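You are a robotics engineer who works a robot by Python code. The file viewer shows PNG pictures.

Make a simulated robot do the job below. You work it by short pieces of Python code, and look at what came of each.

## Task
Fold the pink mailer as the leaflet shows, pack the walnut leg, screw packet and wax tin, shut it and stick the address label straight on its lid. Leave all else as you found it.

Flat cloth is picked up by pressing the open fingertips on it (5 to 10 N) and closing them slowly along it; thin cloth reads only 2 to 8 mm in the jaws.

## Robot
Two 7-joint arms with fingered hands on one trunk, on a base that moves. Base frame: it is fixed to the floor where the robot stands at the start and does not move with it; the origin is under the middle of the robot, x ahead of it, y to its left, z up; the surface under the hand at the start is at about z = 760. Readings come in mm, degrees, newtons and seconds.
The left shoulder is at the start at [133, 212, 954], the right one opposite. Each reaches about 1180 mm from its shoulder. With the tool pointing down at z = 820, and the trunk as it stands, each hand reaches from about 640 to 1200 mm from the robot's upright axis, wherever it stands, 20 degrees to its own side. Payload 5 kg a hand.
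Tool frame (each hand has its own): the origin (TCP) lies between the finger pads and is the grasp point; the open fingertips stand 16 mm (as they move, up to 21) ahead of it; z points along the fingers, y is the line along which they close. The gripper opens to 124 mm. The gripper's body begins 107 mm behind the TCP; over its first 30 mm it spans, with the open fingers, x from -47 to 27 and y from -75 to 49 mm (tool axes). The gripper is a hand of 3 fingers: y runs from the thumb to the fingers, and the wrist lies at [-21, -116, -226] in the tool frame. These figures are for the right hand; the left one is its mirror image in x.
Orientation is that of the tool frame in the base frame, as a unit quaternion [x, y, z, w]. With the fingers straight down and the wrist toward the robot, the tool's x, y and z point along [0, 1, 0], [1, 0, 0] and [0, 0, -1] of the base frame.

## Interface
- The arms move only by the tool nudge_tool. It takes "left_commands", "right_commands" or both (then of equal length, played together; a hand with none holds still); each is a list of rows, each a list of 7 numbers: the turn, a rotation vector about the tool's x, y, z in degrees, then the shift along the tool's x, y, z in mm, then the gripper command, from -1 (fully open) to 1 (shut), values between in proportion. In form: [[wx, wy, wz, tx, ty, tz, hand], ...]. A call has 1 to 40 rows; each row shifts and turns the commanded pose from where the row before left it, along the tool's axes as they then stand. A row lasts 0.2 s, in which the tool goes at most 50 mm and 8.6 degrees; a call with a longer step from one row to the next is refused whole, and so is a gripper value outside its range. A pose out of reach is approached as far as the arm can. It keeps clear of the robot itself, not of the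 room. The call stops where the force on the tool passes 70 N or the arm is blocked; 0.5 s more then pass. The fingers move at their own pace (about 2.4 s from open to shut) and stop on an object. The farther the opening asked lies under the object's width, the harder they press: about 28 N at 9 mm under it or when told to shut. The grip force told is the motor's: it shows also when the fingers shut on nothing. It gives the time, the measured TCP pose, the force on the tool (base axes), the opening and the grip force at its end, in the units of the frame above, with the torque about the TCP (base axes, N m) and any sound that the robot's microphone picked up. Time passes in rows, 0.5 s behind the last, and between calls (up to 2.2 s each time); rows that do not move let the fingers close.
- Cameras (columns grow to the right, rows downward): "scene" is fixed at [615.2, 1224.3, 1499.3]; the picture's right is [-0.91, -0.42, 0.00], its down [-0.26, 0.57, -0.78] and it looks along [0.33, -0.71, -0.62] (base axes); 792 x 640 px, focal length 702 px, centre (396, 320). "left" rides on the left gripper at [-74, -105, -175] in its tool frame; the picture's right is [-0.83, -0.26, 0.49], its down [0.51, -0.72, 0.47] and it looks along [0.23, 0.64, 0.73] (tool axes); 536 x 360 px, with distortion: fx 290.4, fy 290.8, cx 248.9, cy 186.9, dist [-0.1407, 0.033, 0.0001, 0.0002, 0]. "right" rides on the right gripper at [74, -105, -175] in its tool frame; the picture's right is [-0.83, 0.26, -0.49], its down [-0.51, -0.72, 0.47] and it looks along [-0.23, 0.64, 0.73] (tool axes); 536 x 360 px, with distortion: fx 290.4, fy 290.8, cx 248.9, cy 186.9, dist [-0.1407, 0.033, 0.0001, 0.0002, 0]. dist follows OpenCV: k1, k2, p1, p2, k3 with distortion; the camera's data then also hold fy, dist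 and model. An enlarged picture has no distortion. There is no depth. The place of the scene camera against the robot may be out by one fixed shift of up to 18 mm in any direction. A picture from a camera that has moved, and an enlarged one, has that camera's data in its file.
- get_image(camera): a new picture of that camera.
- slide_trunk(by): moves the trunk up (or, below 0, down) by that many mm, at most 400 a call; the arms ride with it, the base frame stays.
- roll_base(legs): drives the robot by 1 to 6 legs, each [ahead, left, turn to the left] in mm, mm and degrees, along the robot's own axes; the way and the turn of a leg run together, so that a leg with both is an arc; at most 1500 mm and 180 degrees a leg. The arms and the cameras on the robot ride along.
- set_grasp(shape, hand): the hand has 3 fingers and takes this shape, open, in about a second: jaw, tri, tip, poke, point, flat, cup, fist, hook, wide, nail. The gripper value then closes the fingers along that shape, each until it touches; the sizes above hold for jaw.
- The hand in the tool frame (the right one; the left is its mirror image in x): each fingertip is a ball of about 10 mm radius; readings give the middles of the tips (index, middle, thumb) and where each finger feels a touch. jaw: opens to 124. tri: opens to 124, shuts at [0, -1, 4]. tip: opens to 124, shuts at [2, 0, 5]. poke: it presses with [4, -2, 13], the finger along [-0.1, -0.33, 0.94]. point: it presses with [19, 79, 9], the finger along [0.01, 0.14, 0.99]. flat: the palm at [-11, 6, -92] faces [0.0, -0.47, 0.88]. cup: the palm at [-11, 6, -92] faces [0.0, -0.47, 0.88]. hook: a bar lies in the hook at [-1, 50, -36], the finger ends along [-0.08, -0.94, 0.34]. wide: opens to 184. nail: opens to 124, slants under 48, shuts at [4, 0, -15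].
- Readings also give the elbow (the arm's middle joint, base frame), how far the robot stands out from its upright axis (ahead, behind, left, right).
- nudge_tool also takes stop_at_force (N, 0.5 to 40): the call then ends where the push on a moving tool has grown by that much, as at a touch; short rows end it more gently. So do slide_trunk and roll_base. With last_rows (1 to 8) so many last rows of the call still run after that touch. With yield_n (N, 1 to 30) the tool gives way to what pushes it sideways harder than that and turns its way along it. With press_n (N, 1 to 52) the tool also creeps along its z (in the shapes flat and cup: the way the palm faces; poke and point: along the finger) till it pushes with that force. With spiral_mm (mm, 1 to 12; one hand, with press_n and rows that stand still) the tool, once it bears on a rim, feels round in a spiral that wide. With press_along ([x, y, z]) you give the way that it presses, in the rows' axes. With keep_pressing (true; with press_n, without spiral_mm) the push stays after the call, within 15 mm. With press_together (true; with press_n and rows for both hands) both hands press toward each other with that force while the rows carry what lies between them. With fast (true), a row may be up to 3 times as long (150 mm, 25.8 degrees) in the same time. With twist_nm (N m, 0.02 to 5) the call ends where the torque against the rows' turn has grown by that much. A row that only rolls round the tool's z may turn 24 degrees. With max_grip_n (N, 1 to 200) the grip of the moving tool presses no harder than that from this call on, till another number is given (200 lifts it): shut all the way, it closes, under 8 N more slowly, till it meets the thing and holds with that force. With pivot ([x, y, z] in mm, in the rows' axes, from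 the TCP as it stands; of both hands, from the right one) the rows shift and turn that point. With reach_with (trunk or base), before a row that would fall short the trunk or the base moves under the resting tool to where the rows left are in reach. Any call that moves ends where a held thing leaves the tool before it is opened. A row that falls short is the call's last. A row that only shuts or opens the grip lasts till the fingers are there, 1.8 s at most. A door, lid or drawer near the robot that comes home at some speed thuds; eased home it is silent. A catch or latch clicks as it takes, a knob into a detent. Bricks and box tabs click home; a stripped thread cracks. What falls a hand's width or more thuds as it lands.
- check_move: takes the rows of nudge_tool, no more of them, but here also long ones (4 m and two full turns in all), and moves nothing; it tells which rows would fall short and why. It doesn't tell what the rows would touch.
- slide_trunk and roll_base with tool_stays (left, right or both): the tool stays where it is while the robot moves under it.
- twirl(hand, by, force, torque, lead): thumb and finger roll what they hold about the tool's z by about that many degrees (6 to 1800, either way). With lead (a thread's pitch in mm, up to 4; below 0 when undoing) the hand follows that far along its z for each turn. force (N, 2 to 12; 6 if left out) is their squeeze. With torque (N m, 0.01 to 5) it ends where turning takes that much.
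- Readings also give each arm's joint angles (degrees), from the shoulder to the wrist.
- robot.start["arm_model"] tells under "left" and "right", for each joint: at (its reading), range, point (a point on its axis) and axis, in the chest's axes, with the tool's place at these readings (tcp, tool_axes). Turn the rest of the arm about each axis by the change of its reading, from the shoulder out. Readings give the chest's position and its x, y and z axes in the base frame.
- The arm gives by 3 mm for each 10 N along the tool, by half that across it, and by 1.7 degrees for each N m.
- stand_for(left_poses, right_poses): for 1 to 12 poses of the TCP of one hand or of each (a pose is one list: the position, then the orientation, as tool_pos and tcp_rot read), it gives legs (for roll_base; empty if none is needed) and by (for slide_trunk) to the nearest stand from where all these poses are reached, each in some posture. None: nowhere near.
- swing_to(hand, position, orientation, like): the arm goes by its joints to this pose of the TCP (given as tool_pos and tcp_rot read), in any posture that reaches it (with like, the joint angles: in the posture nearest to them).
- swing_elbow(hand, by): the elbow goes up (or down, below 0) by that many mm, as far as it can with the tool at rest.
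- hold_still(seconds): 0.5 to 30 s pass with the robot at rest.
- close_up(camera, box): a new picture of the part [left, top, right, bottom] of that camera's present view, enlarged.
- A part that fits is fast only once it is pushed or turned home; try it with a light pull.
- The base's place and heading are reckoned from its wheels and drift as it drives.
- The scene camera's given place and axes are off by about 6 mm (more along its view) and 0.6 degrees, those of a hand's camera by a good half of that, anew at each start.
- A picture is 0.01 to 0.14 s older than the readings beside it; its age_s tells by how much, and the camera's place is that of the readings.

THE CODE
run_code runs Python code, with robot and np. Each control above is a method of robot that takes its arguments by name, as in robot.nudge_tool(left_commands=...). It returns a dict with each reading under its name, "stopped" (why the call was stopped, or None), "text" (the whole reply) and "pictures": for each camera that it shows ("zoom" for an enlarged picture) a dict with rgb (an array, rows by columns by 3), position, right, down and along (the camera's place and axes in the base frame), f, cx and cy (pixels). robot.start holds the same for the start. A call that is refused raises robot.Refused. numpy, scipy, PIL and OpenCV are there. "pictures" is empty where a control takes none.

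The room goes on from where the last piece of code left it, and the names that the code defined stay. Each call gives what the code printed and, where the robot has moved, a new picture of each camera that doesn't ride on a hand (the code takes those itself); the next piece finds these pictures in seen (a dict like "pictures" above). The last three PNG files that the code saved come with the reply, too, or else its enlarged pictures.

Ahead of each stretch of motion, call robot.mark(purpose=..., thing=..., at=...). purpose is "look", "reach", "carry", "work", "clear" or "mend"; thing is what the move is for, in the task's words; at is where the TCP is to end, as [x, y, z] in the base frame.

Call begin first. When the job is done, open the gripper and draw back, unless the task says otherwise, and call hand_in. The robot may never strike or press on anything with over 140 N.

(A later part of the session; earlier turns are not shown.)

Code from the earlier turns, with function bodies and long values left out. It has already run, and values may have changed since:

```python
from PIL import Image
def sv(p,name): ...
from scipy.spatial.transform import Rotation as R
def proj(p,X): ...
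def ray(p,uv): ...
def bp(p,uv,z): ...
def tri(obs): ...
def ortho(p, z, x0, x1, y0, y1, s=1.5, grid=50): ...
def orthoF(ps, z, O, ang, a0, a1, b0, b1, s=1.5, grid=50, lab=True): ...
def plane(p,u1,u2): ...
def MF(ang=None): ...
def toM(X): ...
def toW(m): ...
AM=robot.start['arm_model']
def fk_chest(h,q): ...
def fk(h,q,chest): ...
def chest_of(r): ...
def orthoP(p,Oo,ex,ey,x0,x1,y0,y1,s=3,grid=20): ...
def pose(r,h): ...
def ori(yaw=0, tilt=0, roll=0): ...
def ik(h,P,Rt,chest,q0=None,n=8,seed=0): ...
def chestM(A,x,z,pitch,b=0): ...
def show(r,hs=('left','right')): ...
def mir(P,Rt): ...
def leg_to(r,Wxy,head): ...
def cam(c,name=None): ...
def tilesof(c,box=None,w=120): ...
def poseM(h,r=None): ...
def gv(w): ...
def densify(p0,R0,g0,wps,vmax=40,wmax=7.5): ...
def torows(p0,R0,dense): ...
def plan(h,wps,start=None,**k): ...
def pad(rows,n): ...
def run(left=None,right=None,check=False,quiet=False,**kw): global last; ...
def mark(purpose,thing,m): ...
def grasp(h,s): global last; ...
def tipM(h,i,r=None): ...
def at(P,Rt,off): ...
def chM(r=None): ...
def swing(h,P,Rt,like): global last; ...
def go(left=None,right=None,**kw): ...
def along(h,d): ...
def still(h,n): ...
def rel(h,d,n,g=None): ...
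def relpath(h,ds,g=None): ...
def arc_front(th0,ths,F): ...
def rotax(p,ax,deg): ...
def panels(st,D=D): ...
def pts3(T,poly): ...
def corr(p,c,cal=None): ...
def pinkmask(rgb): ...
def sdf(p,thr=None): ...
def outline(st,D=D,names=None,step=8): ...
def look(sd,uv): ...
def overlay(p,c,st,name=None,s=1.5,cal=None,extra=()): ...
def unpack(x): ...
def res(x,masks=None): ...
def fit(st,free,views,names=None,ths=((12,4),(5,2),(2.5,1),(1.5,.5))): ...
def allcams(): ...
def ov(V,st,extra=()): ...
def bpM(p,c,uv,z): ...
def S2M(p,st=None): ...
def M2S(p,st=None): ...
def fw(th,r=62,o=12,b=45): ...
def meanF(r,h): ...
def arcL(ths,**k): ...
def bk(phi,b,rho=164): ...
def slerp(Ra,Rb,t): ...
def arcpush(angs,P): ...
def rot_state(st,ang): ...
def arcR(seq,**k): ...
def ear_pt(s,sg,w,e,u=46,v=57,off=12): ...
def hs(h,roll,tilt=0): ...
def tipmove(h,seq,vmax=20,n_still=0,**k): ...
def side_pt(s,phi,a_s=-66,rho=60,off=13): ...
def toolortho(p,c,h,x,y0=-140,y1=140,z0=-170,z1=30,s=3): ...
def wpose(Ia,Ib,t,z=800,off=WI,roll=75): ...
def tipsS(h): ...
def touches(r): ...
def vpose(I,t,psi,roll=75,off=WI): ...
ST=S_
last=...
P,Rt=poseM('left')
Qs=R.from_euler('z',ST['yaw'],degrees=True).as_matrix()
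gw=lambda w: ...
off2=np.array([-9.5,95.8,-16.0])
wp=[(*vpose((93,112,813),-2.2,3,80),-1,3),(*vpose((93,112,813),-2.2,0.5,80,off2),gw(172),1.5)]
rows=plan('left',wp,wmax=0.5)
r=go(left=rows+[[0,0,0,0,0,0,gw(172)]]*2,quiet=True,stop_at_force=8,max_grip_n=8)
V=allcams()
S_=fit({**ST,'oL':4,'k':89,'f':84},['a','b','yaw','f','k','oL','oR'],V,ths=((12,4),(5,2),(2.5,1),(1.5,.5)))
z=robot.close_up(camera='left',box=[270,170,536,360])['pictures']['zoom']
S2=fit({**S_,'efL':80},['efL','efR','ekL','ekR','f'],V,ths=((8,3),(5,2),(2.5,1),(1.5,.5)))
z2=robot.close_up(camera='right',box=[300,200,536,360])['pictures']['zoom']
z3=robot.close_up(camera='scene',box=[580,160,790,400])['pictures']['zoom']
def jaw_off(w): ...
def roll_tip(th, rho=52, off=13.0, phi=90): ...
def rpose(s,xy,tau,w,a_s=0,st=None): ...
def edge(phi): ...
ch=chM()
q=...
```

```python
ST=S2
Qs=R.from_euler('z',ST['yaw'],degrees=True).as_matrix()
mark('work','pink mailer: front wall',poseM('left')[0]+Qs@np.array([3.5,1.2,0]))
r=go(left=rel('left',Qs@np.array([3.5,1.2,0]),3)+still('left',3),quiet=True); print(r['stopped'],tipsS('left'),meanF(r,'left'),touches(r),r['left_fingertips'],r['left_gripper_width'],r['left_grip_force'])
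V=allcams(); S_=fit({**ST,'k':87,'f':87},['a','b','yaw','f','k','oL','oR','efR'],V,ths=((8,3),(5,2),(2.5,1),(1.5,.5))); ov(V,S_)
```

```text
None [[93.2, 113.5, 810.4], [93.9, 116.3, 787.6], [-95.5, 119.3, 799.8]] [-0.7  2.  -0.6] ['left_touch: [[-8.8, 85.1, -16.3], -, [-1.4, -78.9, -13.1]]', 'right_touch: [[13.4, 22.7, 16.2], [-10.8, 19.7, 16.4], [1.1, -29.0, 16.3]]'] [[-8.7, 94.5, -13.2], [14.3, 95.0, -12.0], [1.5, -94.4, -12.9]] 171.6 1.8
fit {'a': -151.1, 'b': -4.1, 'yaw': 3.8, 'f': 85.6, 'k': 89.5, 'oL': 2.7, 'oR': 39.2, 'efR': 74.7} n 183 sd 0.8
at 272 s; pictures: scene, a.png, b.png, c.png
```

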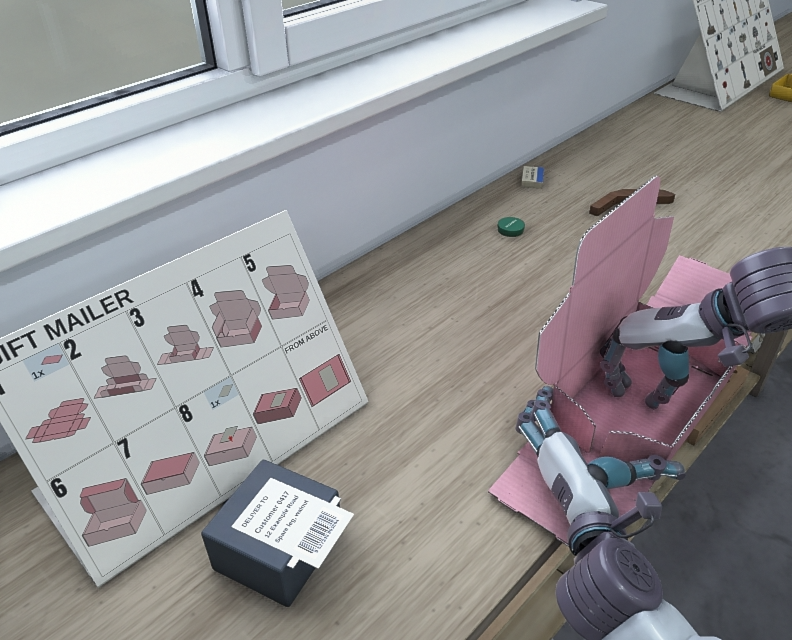

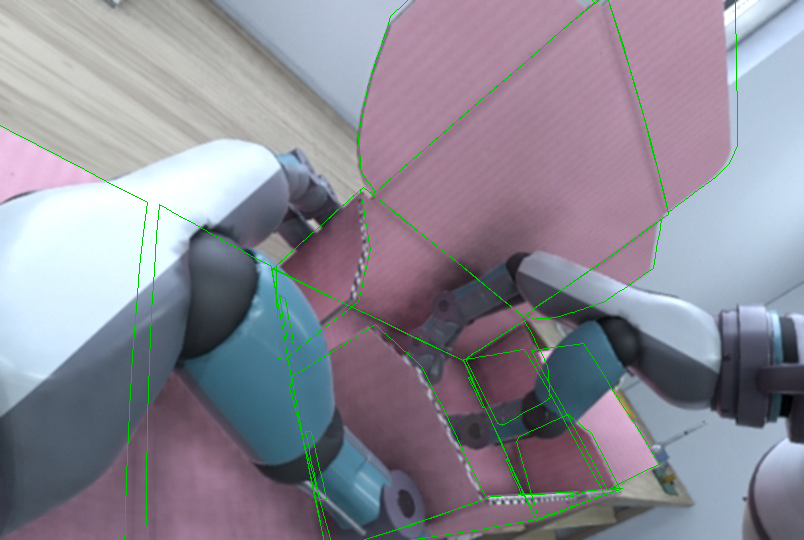

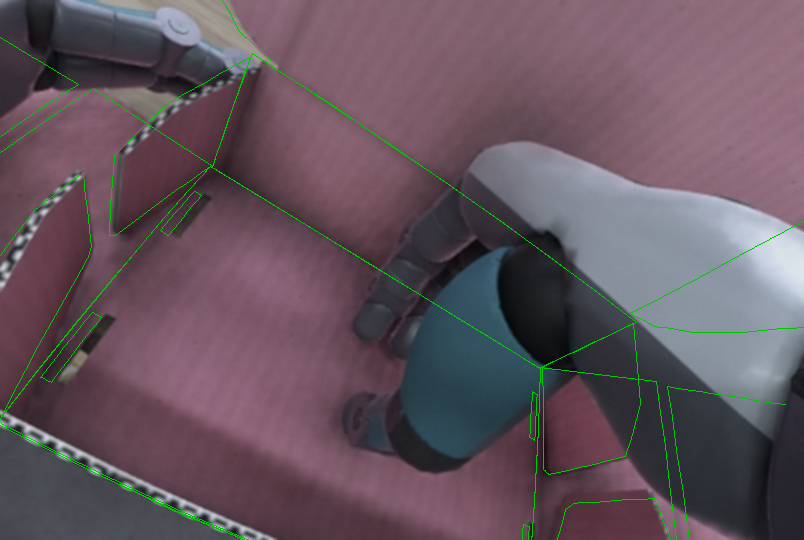

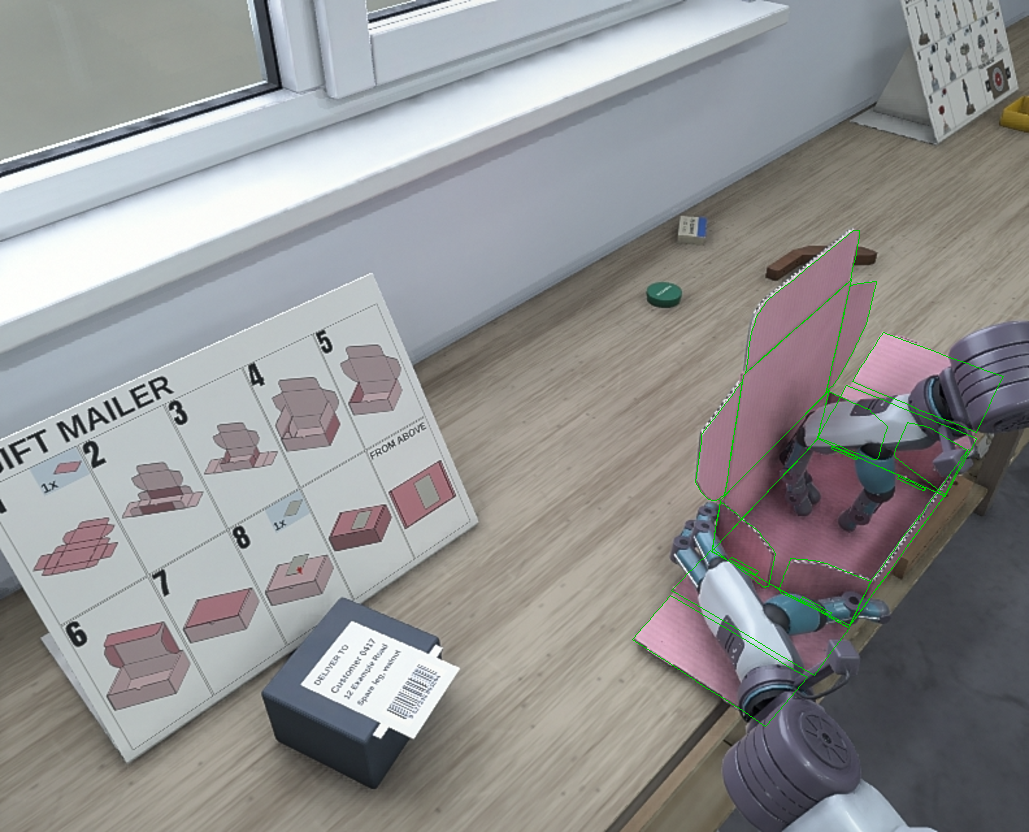

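```python
r=go(left=rel('left',Qs@np.array([2.0,0.6,0]),2)+still('left',2),quiet=True); print(r['stopped'],tipsS('left'),meanF(r,'left'),touches(r),r['left_gripper_width'],r['left_grip_force'])
p0,R0=poseM('right')
mark('clear','pink mailer',p0+[0,0,20])
r=go(right=rel('right',(0,0,14),4)+rel('right',(0,0,20),2),quiet=True); print(r['stopped'],tipsS('right'),tipsS('left'),meanF(r,'left'),touches(r),r['left_gripper_width'],r['left_grip_force'])
V=allcams(); S_=fit({**ST,'k':87,'f':86},['a','b','yaw','f','k','oL','oR'],V,ths=((12,4),(5,2),(2.5,1),(1.5,.5))); ov(V,S_)
```

```text
None [[93.3, 112.8, 811.5], [95.3, 116.9, 787.3], [-97.5, 120.5, 802.6]] [-0.5 -0.2 -0.3] ['left_touch: [[-10.3, 83.4, -17.6], -, [-1.0, -81.0, -13.6]]', 'right_touch: [[13.5, 23.1, 16.1], [-11.5, 19.7, 16.2], [1.2, -29.8, 16.2]]'] 171.3 0.1
None [[32.7, 8.2, 793.2], [34.0, -16.4, 792.3], [-16.2, 0.7, 795.6]] [[95.8, 113.2, 810.6], [97.8, 117.2, 786.4], [-95.0, 121.0, 802.4]] [-0.2  0.7  0.7] ['left_touch: [[-9.9, 84.6, -16.1], -, [-1.8, -80.4, -13.0]]'] 171.7 0.4
fit {'a': -149.6, 'b': -5.8, 'yaw': 3.8, 'f': 84.2, 'k': 86.8, 'oL': 1.3, 'oR': 38.9} n 176 sd 0.79
at 274 s; pictures: scene, a.png, b.png, c.png
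```

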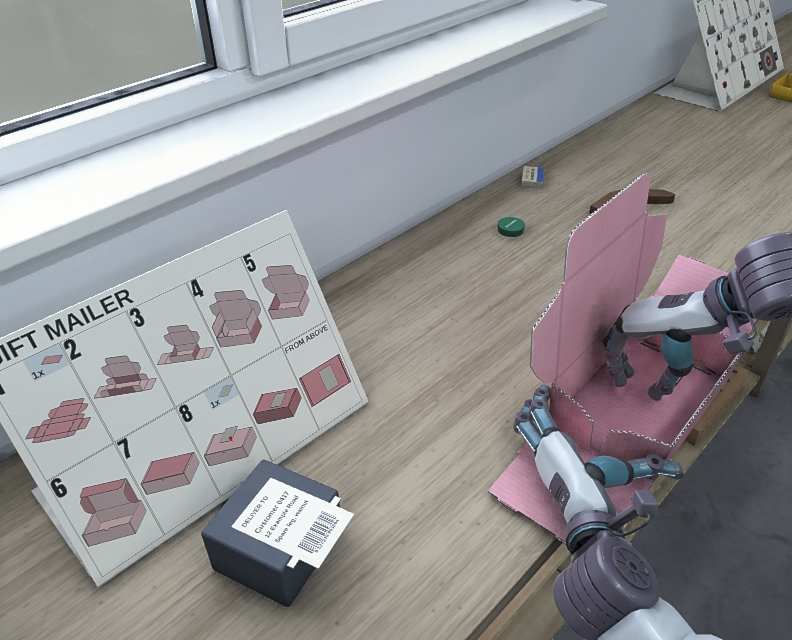

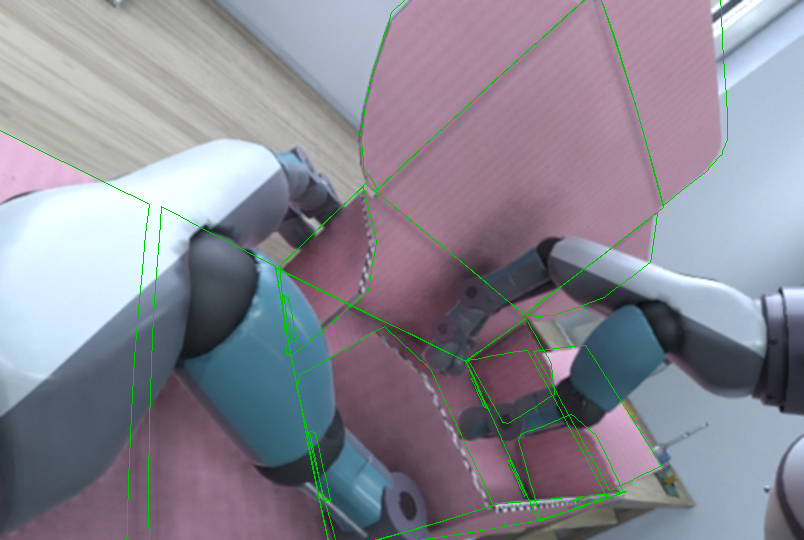

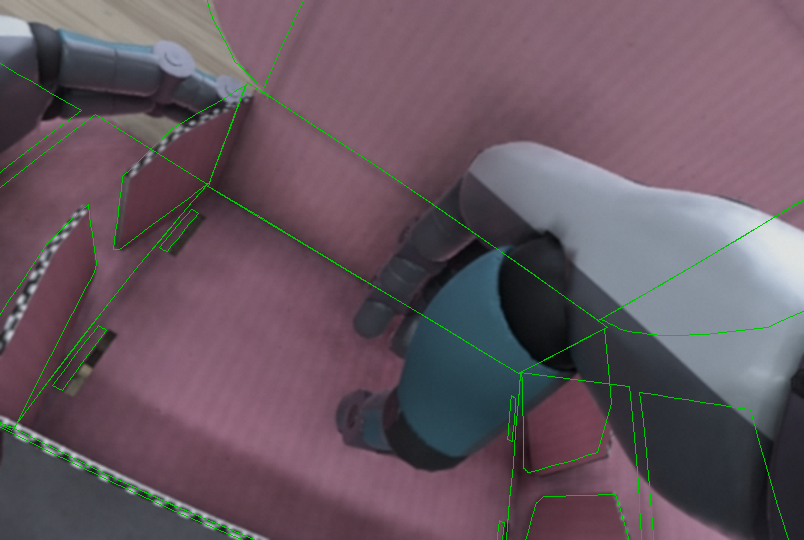

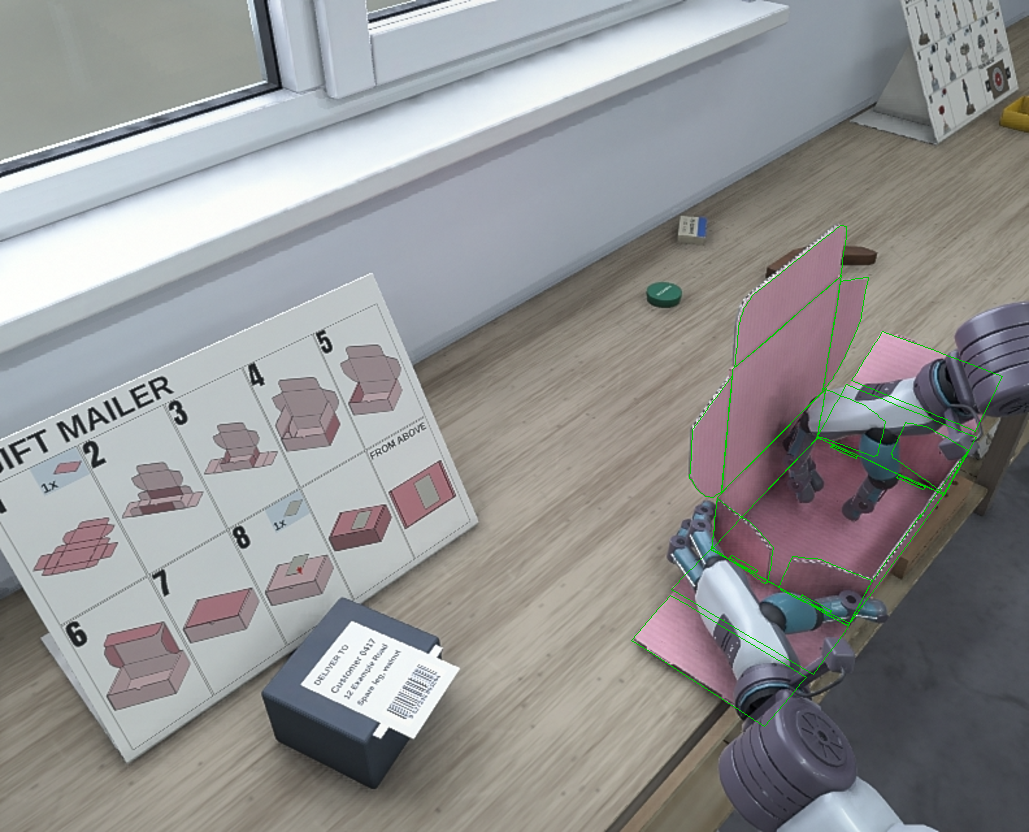

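```python
ST={**S_,'a':-151.0,'b':-5.0,'yaw':3.9}
y=ST['yaw']; AS=-3
start=rpose(-1,edge(39)+[-24,-16],35,70,AS)
mark('reach','pink mailer: right side wall',start[0])
wp=[(S2M((0,-25,875)),ori(y+10,0,0),gv(40),35),(S2M((-8,-150,925)),ori(y+52,12,0),gv(60),45),(*rpose(-1,edge(39)+[-22,55],30,70,AS),40),(*rpose(-1,edge(39)+[-27,18],33,70,AS),25),(*start,20)]
rows=plan('right',wp)
r=go(right=rows); print(len(rows),tipsS('right'),touches(r))
mark('work','pink mailer: right side wall',rpose(-1,edge(70)+[-13,-19],35,70,AS)[0])
wp=[(*rpose(-1,edge(ph)+[-13,-19],35,70,AS),13) for ph in (39,47,55,62,69)]
r=go(right=plan('right',wp),quiet=True); print(tipsS('right'),meanF(r,'right'),meanF(r,'left'),touches(r))
V=allcams(); S_=fit({**ST,'oR':69},['a','b','yaw','f','k','oR','dR'],V,ths=((12,4),(5,2),(2.5,1),(1.5,.5))); ov(V,S_)
```

```text
t 278.7 stopped: None
right M [-131.  -314.7  824.5] y [-0.06  0.82  0.57] z [-0.04  0.57 -0.82] F [-0.7 -0.7 -0.1] w 69.3 gf 0.0 q [73, 45, -30, 67, 124, -93, -86]
  | left_touch: [[-10.0, 85.1, -14.9], -, [-2.1, -83.2, -11.1]]
  | right joints allow a turn about the tool's z of: [250.0, -90.0]
19 [[-10.0, -271.5, 845.4], [14.6, -270.9, 845.9], [-1.0, -345.8, 795.2]] ['left_touch: [[-10.0, 85.1, -14.9], -, [-2.1, -83.2, -11.1]]']
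[[-13.6, -193.3, 886.8], [11.3, -191.8, 887.5], [-4.3, -267.7, 837.0]] [-0.   0.1 -0.7] [ 0.2  0.5 -0.2] ['left_touch: [[-9.7, 84.8, -15.7], -, [-2.3, -84.4, -11.6]]']
fit {'a': -150.8, 'b': -5.0, 'yaw': 4.6, 'f': 83.8, 'k': 85.2, 'oR': 70.2, 'dR': 5.0} n 207 sd 0.84
at 281 s; pictures: scene, a.png, b.png, c.png
```

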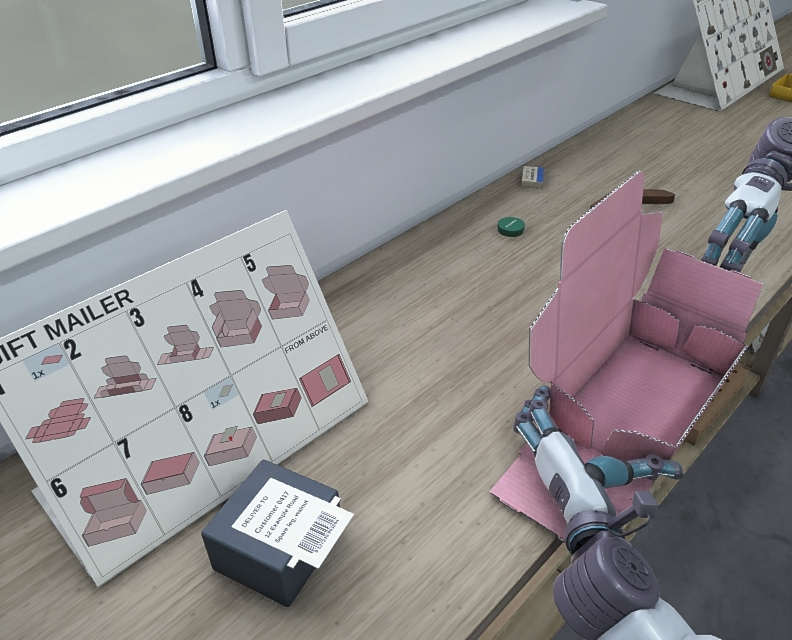

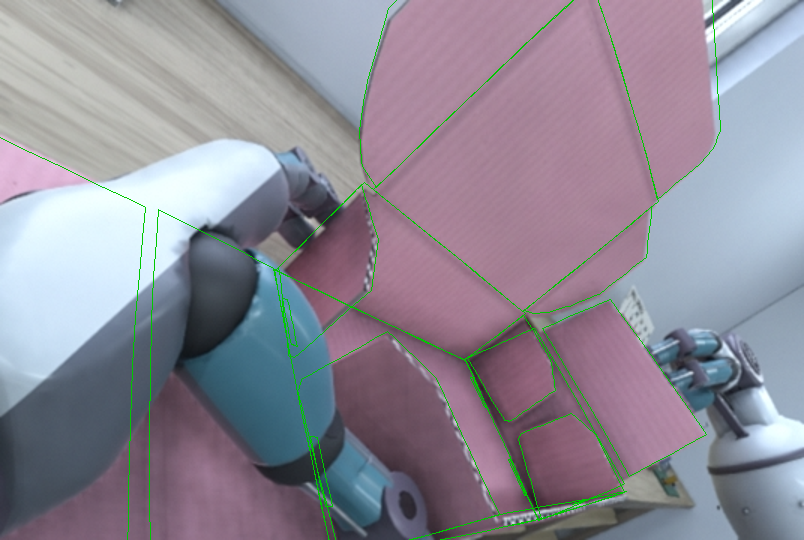

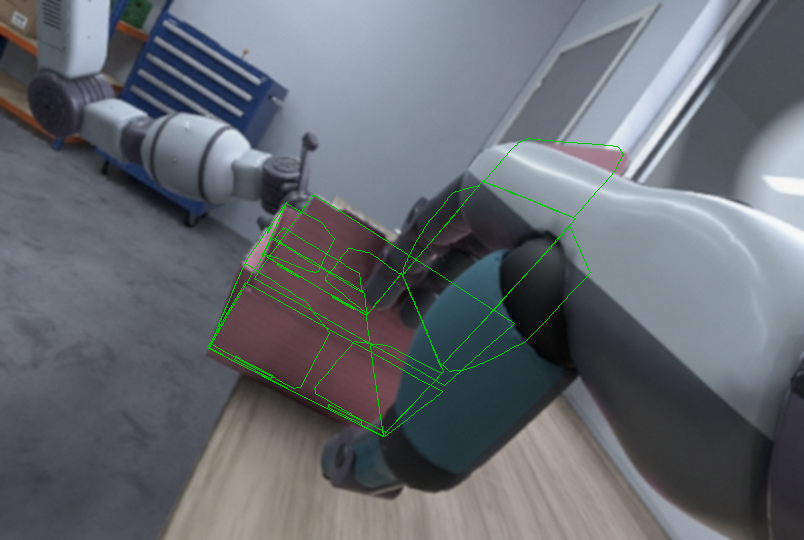

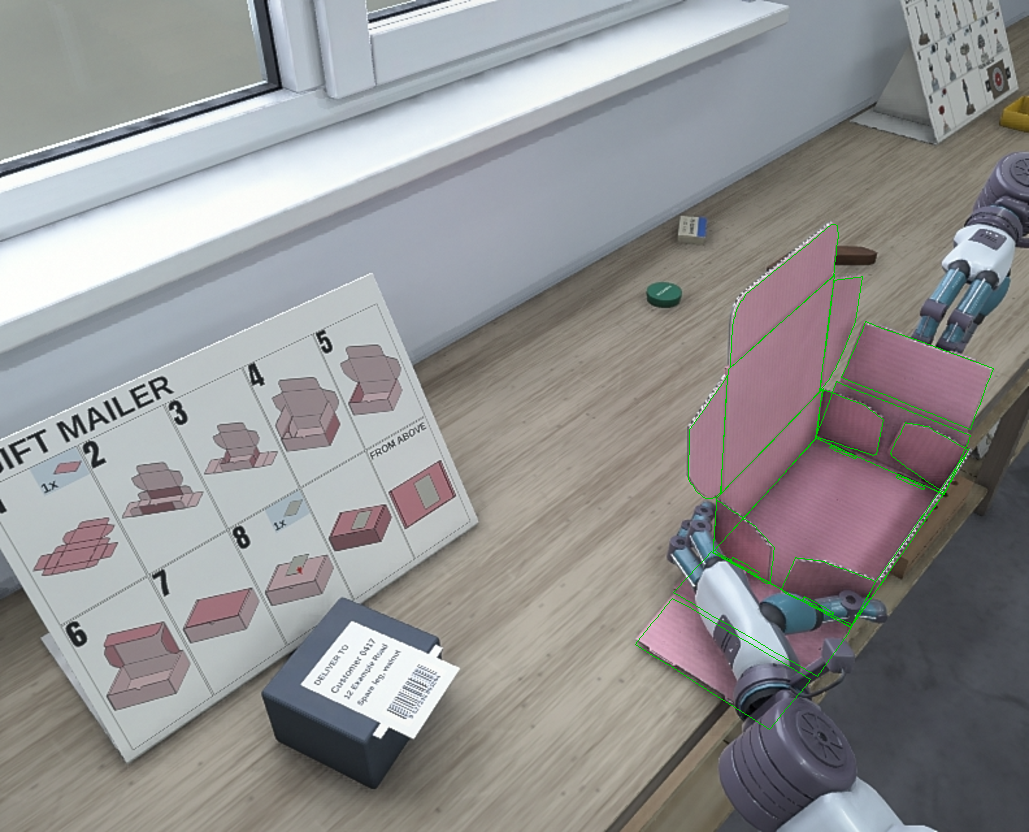

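```python
ST={**S_,'a':-151.0,'b':-5.0,'yaw':4.4}
mark('work','pink mailer: right side wall',rpose(-1,edge(91)+[-13,-19],35,70,AS)[0])
wp=[(*rpose(-1,edge(ph)+[-13,-19],35,70,AS),10) for ph in (77,84,91)]
r=go(right=plan('right',wp)+still('right',2),quiet=True); print(tipsS('right'),meanF(r,'right'),meanF(r,'left'),touches(r))
Qs=R.from_euler('z',ST['yaw'],degrees=True).as_matrix()
r=go(left=rel('left',Qs@np.array([0.0,0.5,0]),2,gw(166))+[[0,0,0,0,0,0,gw(166)]]*3,quiet=True,max_grip_n=3.5); print(tipsS('left'),meanF(r,'right'),meanF(r,'left'),touches(r),r['left_fingertips'],r['left_gripper_width'],r['left_grip_force'])
V=allcams(); S_=fit({**ST,'oR':90,'efR':90,'ekR':90,'f':87,'k':88},['a','b','yaw','f','k','oR'],V,ths=((12,4),(5,2),(2.5,1),(1.5,.5))); ov(V,S_)
z=robot.close_up(camera='scene',box=[560,200,790,450])['pictures']['zoom']; overlay(z,'scene',S_,'b.png',s=1.2)
```

```text
[[-9.9, -137.2, 900.5], [15.0, -136.0, 901.2], [-1.3, -210.9, 849.6]] [-0.2 -0.2  0.5] [0.1 0.7 0.1] ['left_touch: [[-10.1, 85.0, -16.6], -, [-2.1, -84.8, -10.3]]', 'right_touch: [-, [-15.2, 64.3, 0.7], -]']
[[90.4, 114.8, 811.0], [92.1, 117.9, 787.1], [-96.4, 122.2, 802.7]] [-0.1 -0.5  0.4] [0.1 0.5 0.1] ['left_touch: [[-9.9, 84.0, -15.8], -, [-2.3, -85.5, -6.9]]', 'right_touch: [-, [-15.5, 62.7, 0.7], -]'] [[-8.5, 92.7, -12.7], [15.6, 94.3, -11.6], [0.4, -94.3, -12.9]] 171.7 3.8
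fit {'a': -151.9, 'b': -6.5, 'yaw': 5.9, 'f': 83.1, 'k': 85.6, 'oR': 94.7} n 201 sd 0.81
at 285 s; pictures: scene, a.png, c.png, b.png
```

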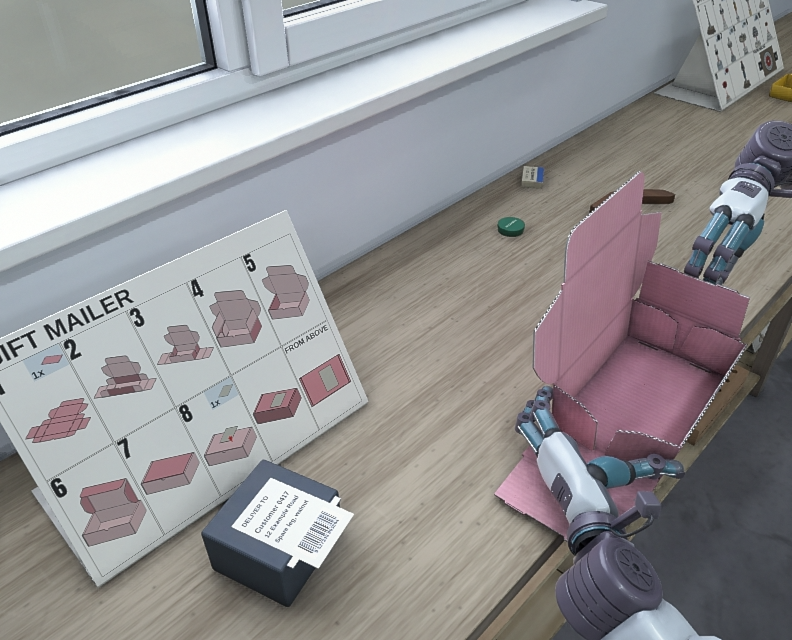

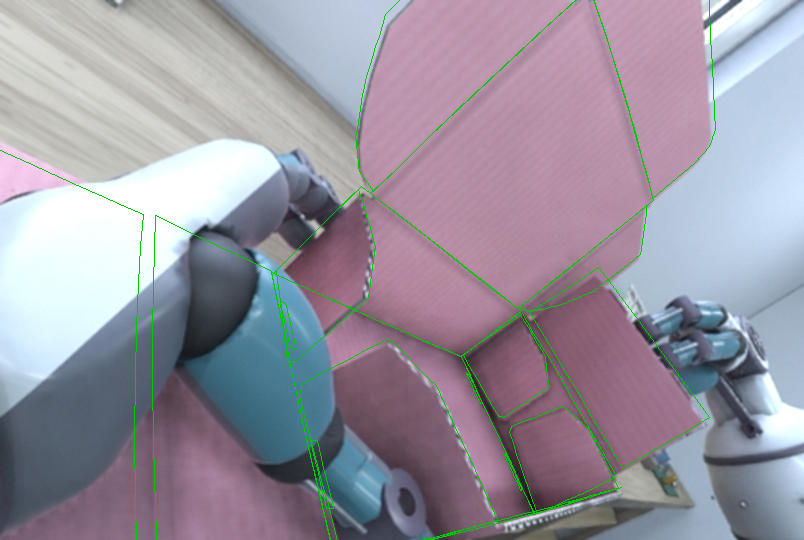

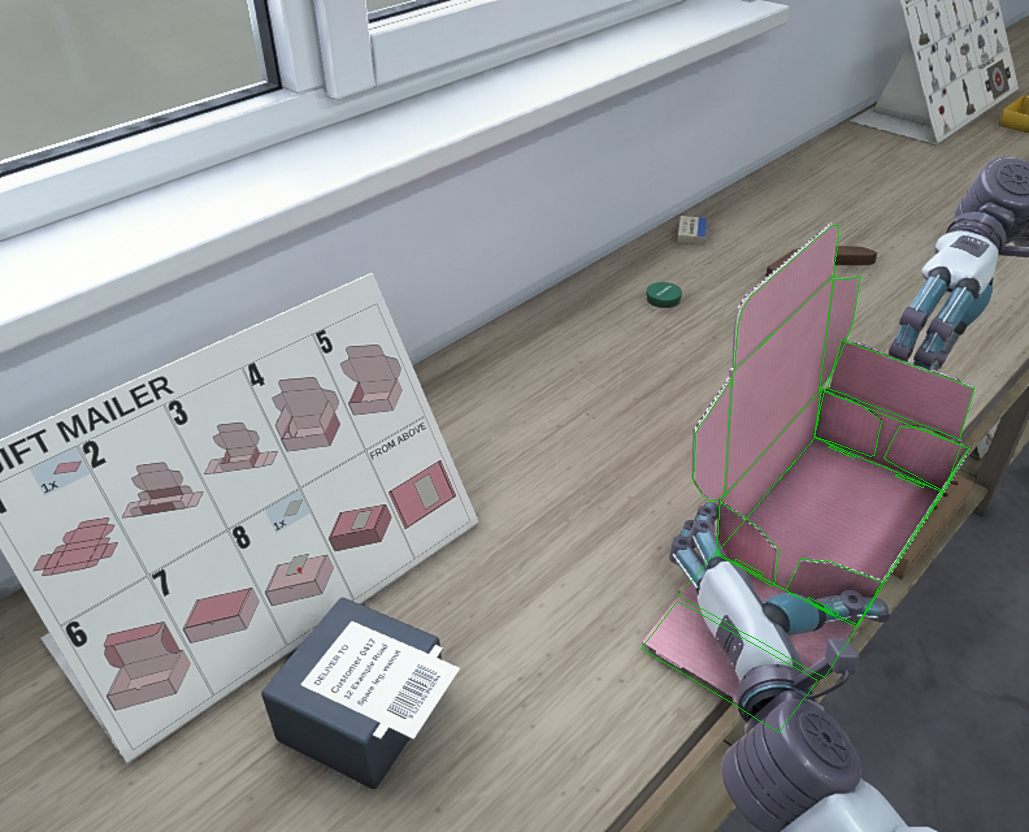

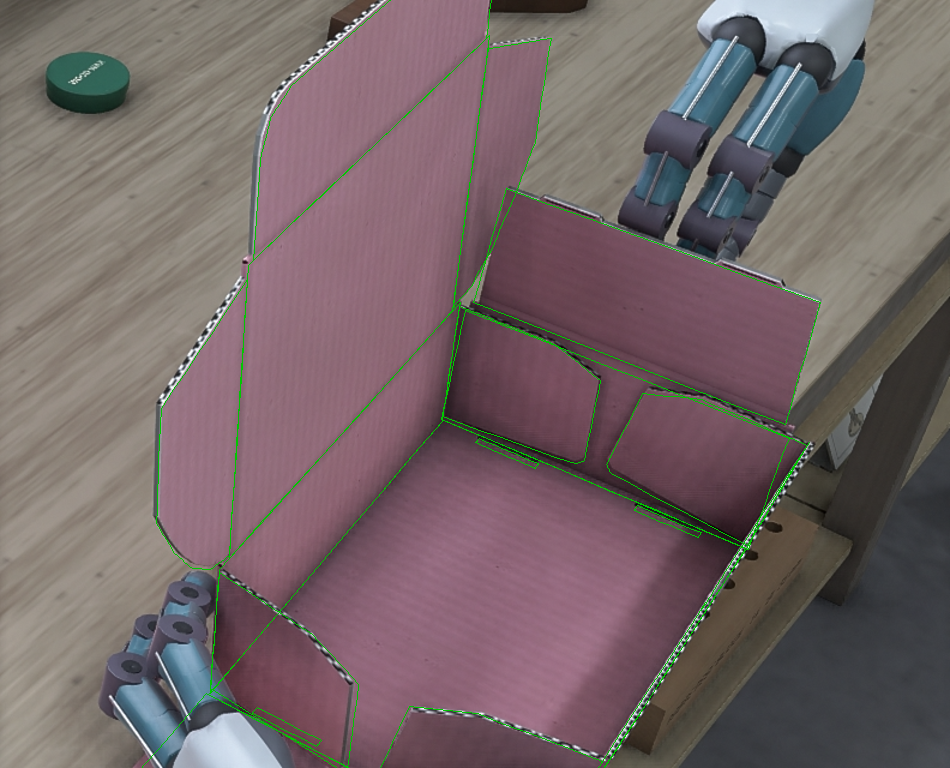

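```python
ST={**S_,'a':-151.9,'b':-6.0,'yaw':5.6}
Qs=R.from_euler('z',ST['yaw'],degrees=True).as_matrix()
AS=-16
mark('work','pink mailer: right inner panel',rpose(-1,roll_tip(22),35,70,AS)[0])
wp=[(*rpose(-1,roll_tip(12),35,70,-9),7),(*rpose(-1,roll_tip(22),35,70,AS),6)]
rr=plan('right',wp)+still('right',4)
rl=still('left',2)+rel('left',Qs@np.array([0.0,1.0,0]),2,gw(163))+[[0,0,0,0,0,0,gw(163)]]*(len(rr)-4)
r=run(rl,rr,quiet=True,max_grip_n=7); print(len(rr),tipsS('right'),tipsS('left'),meanF(r,'right'),meanF(r,'left'),touches(r),r['left_fingertips'],r['left_gripper_width'],r['left_grip_force'])
V=allcams(); S_=fit({**ST,'oR':92,'iR':18,'f':86,'k':88},['a','b','yaw','f','k','oR','iR'],V,ths=((12,4),(5,2),(2.5,1),(1.5,.5))); ov(V,S_)
z=robot.close_up(camera='scene',box=[560,240,790,490])['pictures']['zoom']; overlay(z,'scene',S_,'b.png',s=1.2)
```

```text
9 [[-26.4, -113.7, 897.0], [-3.3, -113.2, 896.4], [-17.7, -188.6, 846.0]] [[92.8, 112.4, 811.2], [95.9, 116.5, 786.9], [-90.6, 125.8, 801.7]] [ 0.8 -2.5  0.5] [-0.8  1.9  0.4] ['left_touch: [[-9.4, 82.4, -15.2], -, [-0.2, -85.5, -7.0]]', 'right_touch: [[13.7, 47.1, 15.6], -, -]'] [[-9.0, 89.8, -11.3], [15.6, 92.7, -11.3], [0.9, -94.1, -12.4]] 170.7 4.5
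fit {'a': -154.5, 'b': -6.1, 'yaw': 4.7, 'f': 84.1, 'k': 86.5, 'oR': 83.5, 'iR': 39.4} n 205 sd 0.84
at 287 s; pictures: scene, a.png, c.png, b.png
```

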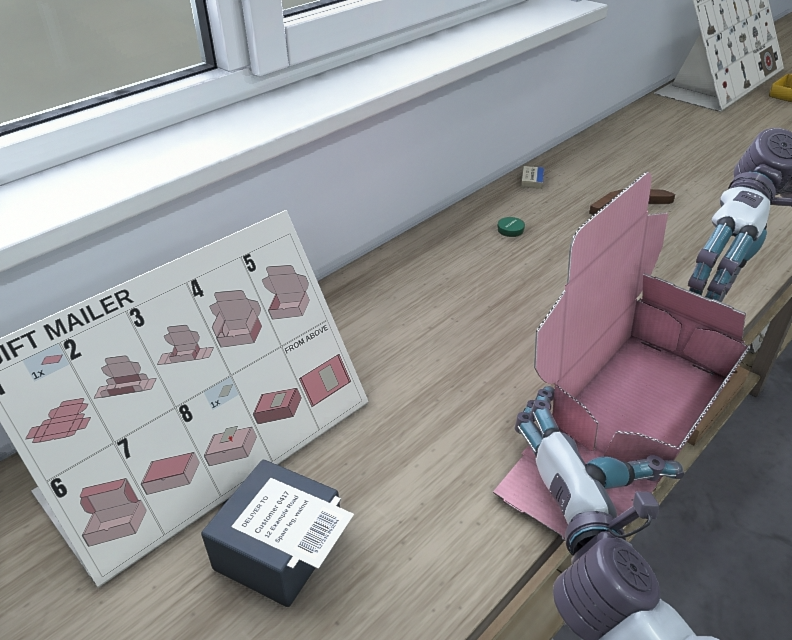

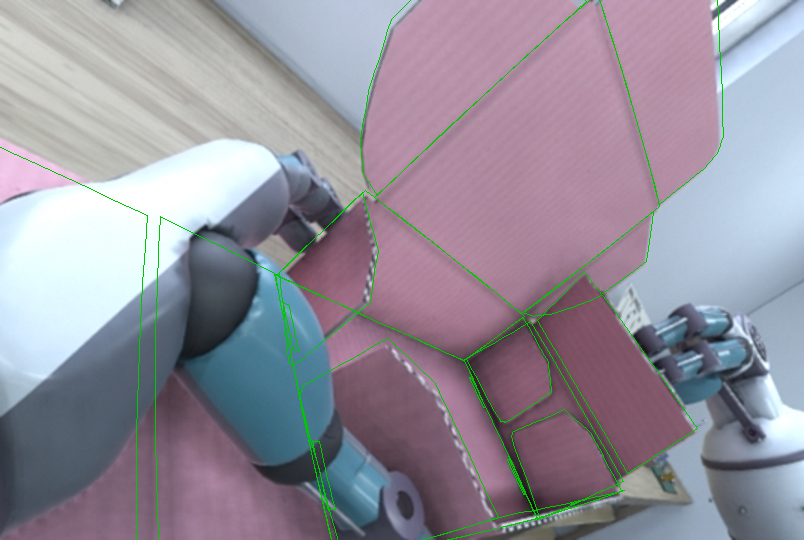

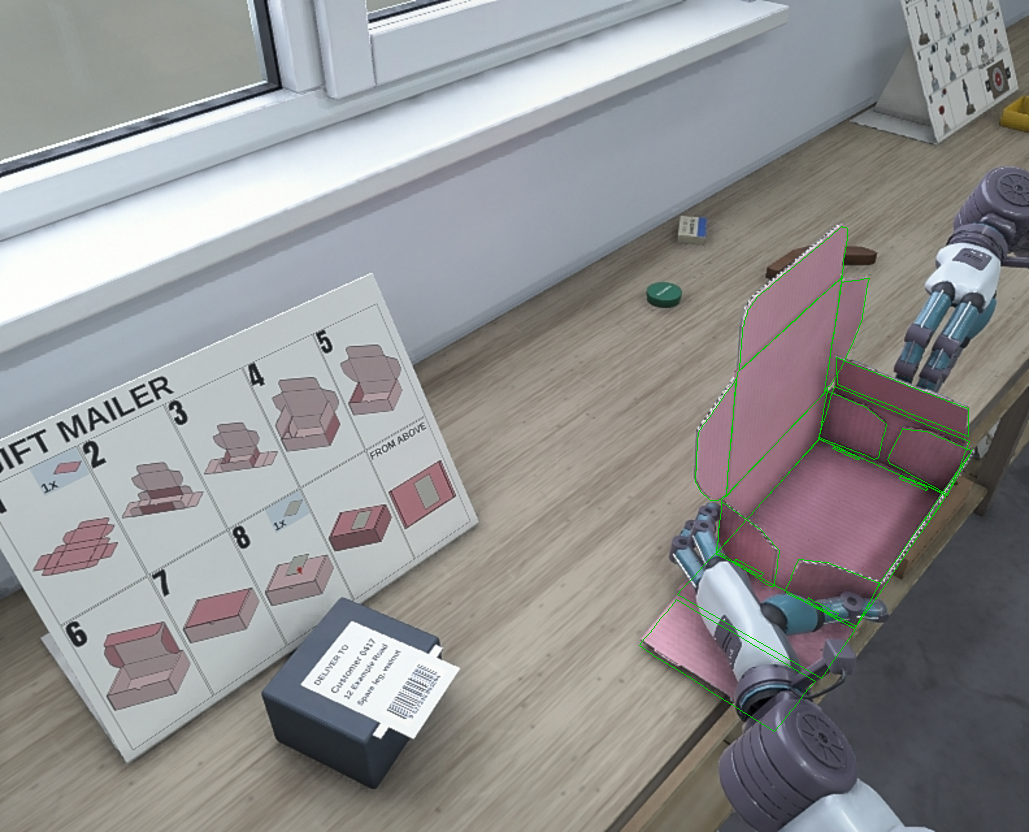

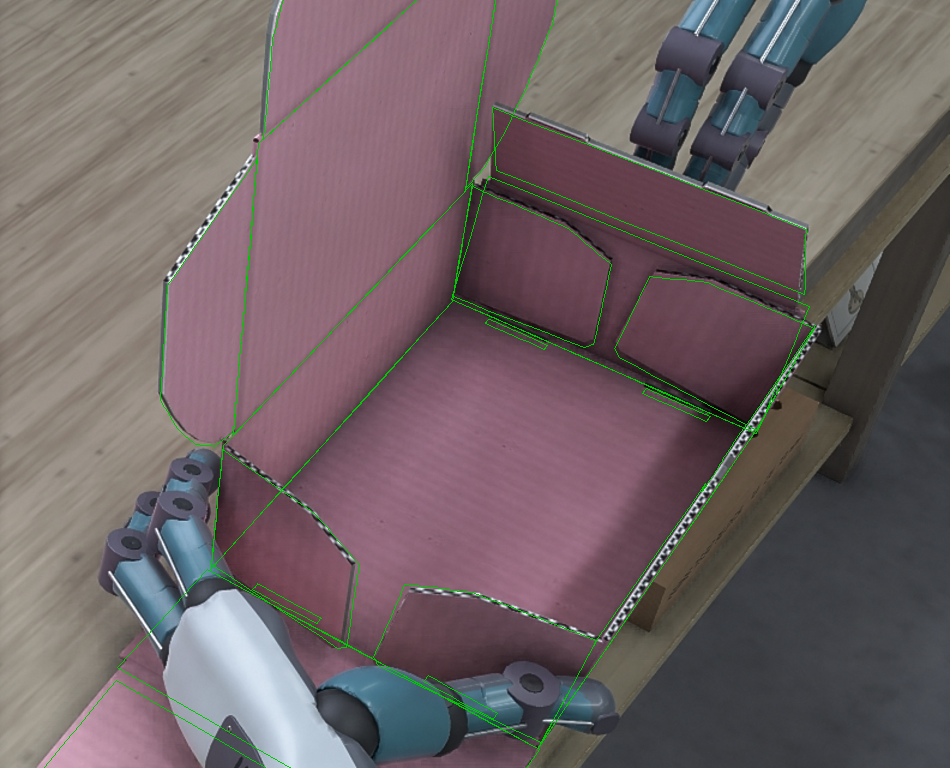

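```python
ST={**S_,'a':-153.0,'b':-6.0,'yaw':5.0}
def ppose(s,F,T,a_s,st=None):
    st=st or ST; F=np.array(F,float); T=np.array(T,float); d=F-T; tau=np.degrees(np.arctan2(d[1],d[0])); w=np.linalg.norm(d)-19
    return rpose(s,F,tau,w,a_s,st)
seq=[(roll_tip(35),(-44,68)),(roll_tip(48),(-24,62)),(roll_tip(60),(-15,58)),(roll_tip(72),(-13,55))]
wp=[(*ppose(-1,F,T,AS),9) for F,T in seq]
mark('work','pink mailer: right inner panel',wp[-1][0])
rr=plan('right',wp,wmax=5); rr+=[[0,0,0,0,0,0,rr[-1][6]]]*2
rl=[[0,0,0,0,0,0,gw(163)]]*len(rr)
r=go(rl,rr,quiet=True,max_grip_n=9); print(len(rr),tipsS('right'),tipsS('left'),meanF(r,'right'),meanF(r,'left'),touches(r),r['left_fingertips'],r['left_gripper_width'],r['left_grip_force'],r['right_gripper_width'])
V=allcams(); S_=fit({**ST,'oR':90,'iR':72,'f':86,'k':88},['a','b','yaw','f','k','iR'],V,ths=((12,4),(5,2),(2.5,1),(1.5,.5))); ov(V,S_)
z=robot.close_up(camera='scene',box=[560,240,790,490])['pictures']['zoom']; overlay(z,'scene',S_,'c.png',s=1.2)
```

```text
11 [[-23.9, -74.3, 873.7], [-0.5, -73.4, 873.7], [-15.4, -139.7, 817.6]] [[94.4, 113.1, 810.3], [95.4, 116.8, 788.1], [-90.5, 122.6, 802.9]] [ 0.8 -3.2  2.5] [-0.2  2.9  0.1] ['left_touch: [[-10.1, 82.3, -16.4], -, [-2.2, -85.5, -6.8]]', 'right_touch: [-, [-11.7, 42.2, 15.8], [0.1, -37.0, 9.8]]'] [[-8.5, 91.3, -9.9], [14.0, 92.2, -9.8], [-0.3, -93.8, -10.7]] 167.8 5.1 65.9
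fit {'a': -152.9, 'b': -4.2, 'yaw': 5.3, 'f': 85.5, 'k': 86.2, 'iR': 73.3} n 202 sd 0.78
at 290 s; pictures: scene, a.png, b.png, c.png
```

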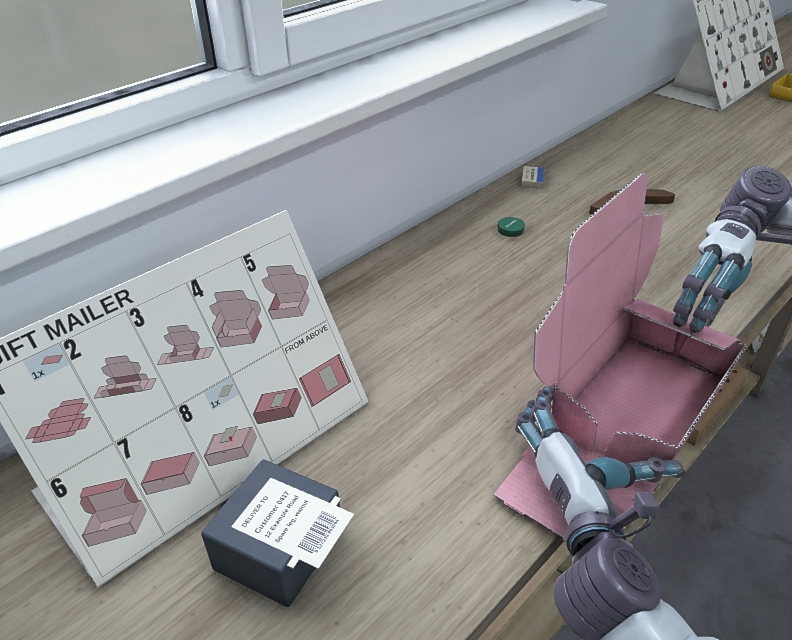

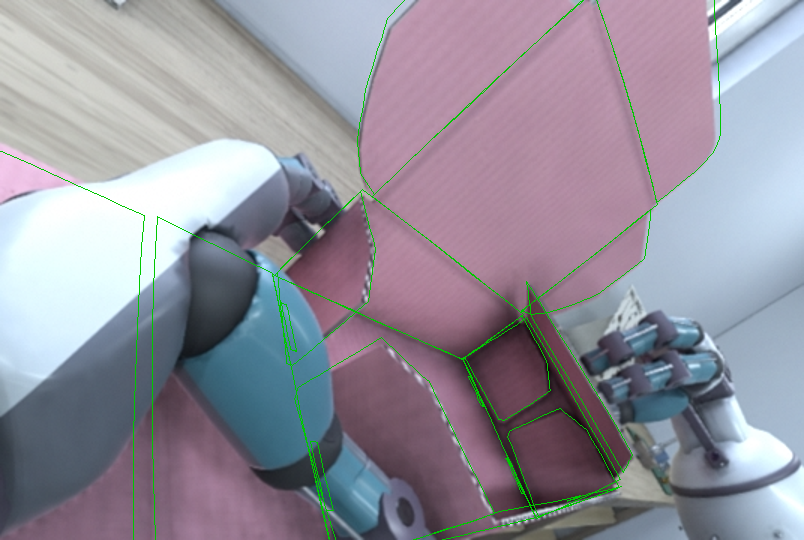

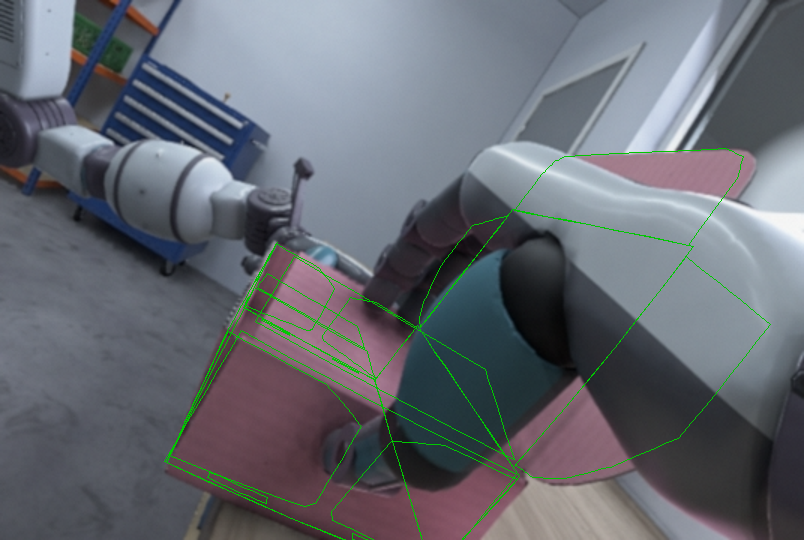

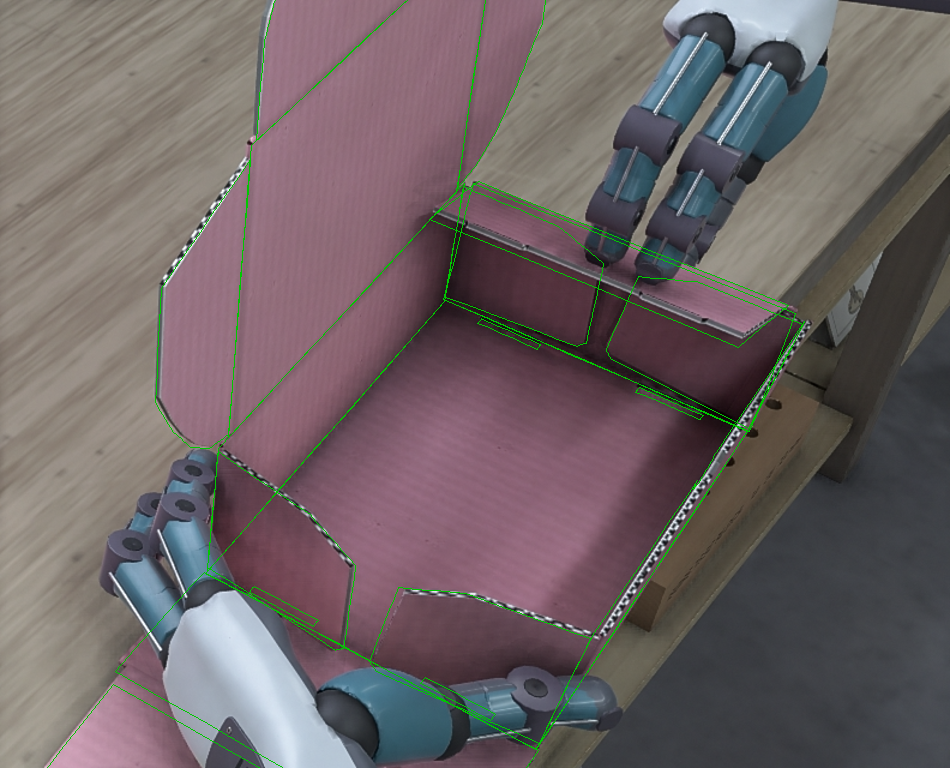

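```python
z=robot.close_up(camera='left',box=[290,180,450,360])['pictures']['zoom']; Image.fromarray(z['rgb']).save('a.png')
ST={**S_,'a':-152.9,'b':-5.6,'yaw':5.2}
seq=[(roll_tip(85),(-13,53)),(roll_tip(98),(-12.5,51)),(roll_tip(112),(-12.5,48)),(roll_tip(126,off=12.5),(-12,44)),(roll_tip(140,off=12),(-12,40))]
wp=[(*ppose(-1,F,T,AS),9) for F,T in seq]
mark('work','pink mailer: right inner panel',wp[-1][0])
rr=plan('right',wp,wmax=5); rr+=[[0,0,0,0,0,0,rr[-1][6]]]*2
r=go(right=rr,quiet=True,max_grip_n=14); print(len(rr),tipsS('right'),tipsS('left'),meanF(r,'right'),meanF(r,'left'),touches(r),r['left_gripper_width'],r['left_grip_force'],r['right_gripper_width'],r['right_grip_force'],[round((1-x[2])*62) for x in wp])
V=allcams(); S_=fit({**ST,'oR':90,'iR':140},['a','b','yaw','f','k','iR'],V,ths=((12,4),(5,2),(2.5,1),(1.5,.5)))
overlay(*V[0],S_,'b.png')
z=robot.close_up(camera='scene',box=[560,240,790,490])['pictures']['zoom']; overlay(z,'scene',None,'c.png',s=1.2)
```

```text
12 [[-25.4, -75.3, 807.9], [-1.5, -73.3, 807.3], [-17.8, -141.3, 800.3]] [[93.0, 112.8, 811.3], [95.6, 115.7, 788.3], [-90.3, 122.3, 803.0]] [-0.  -1.3  2. ] [0.2 2.2 0.8] ['left_touch: [[-10.6, 80.5, -15.9], -, [-1.1, -84.8, -6.4]]', 'right_touch: [[8.1, 25.9, 9.3], [-20.8, 31.0, 14.6], [-0.3, -25.8, 4.8]]'] 167.9 4.7 48.0 8.3 [63, 60, 57, 50, 42]
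fit {'a': -152.1, 'b': -6.3, 'yaw': 5.7, 'f': 87.0, 'k': 86.7, 'iR': 139.4} n 235 sd 0.8
at 292 s; pictures: scene, a.png, b.png, c.png
```

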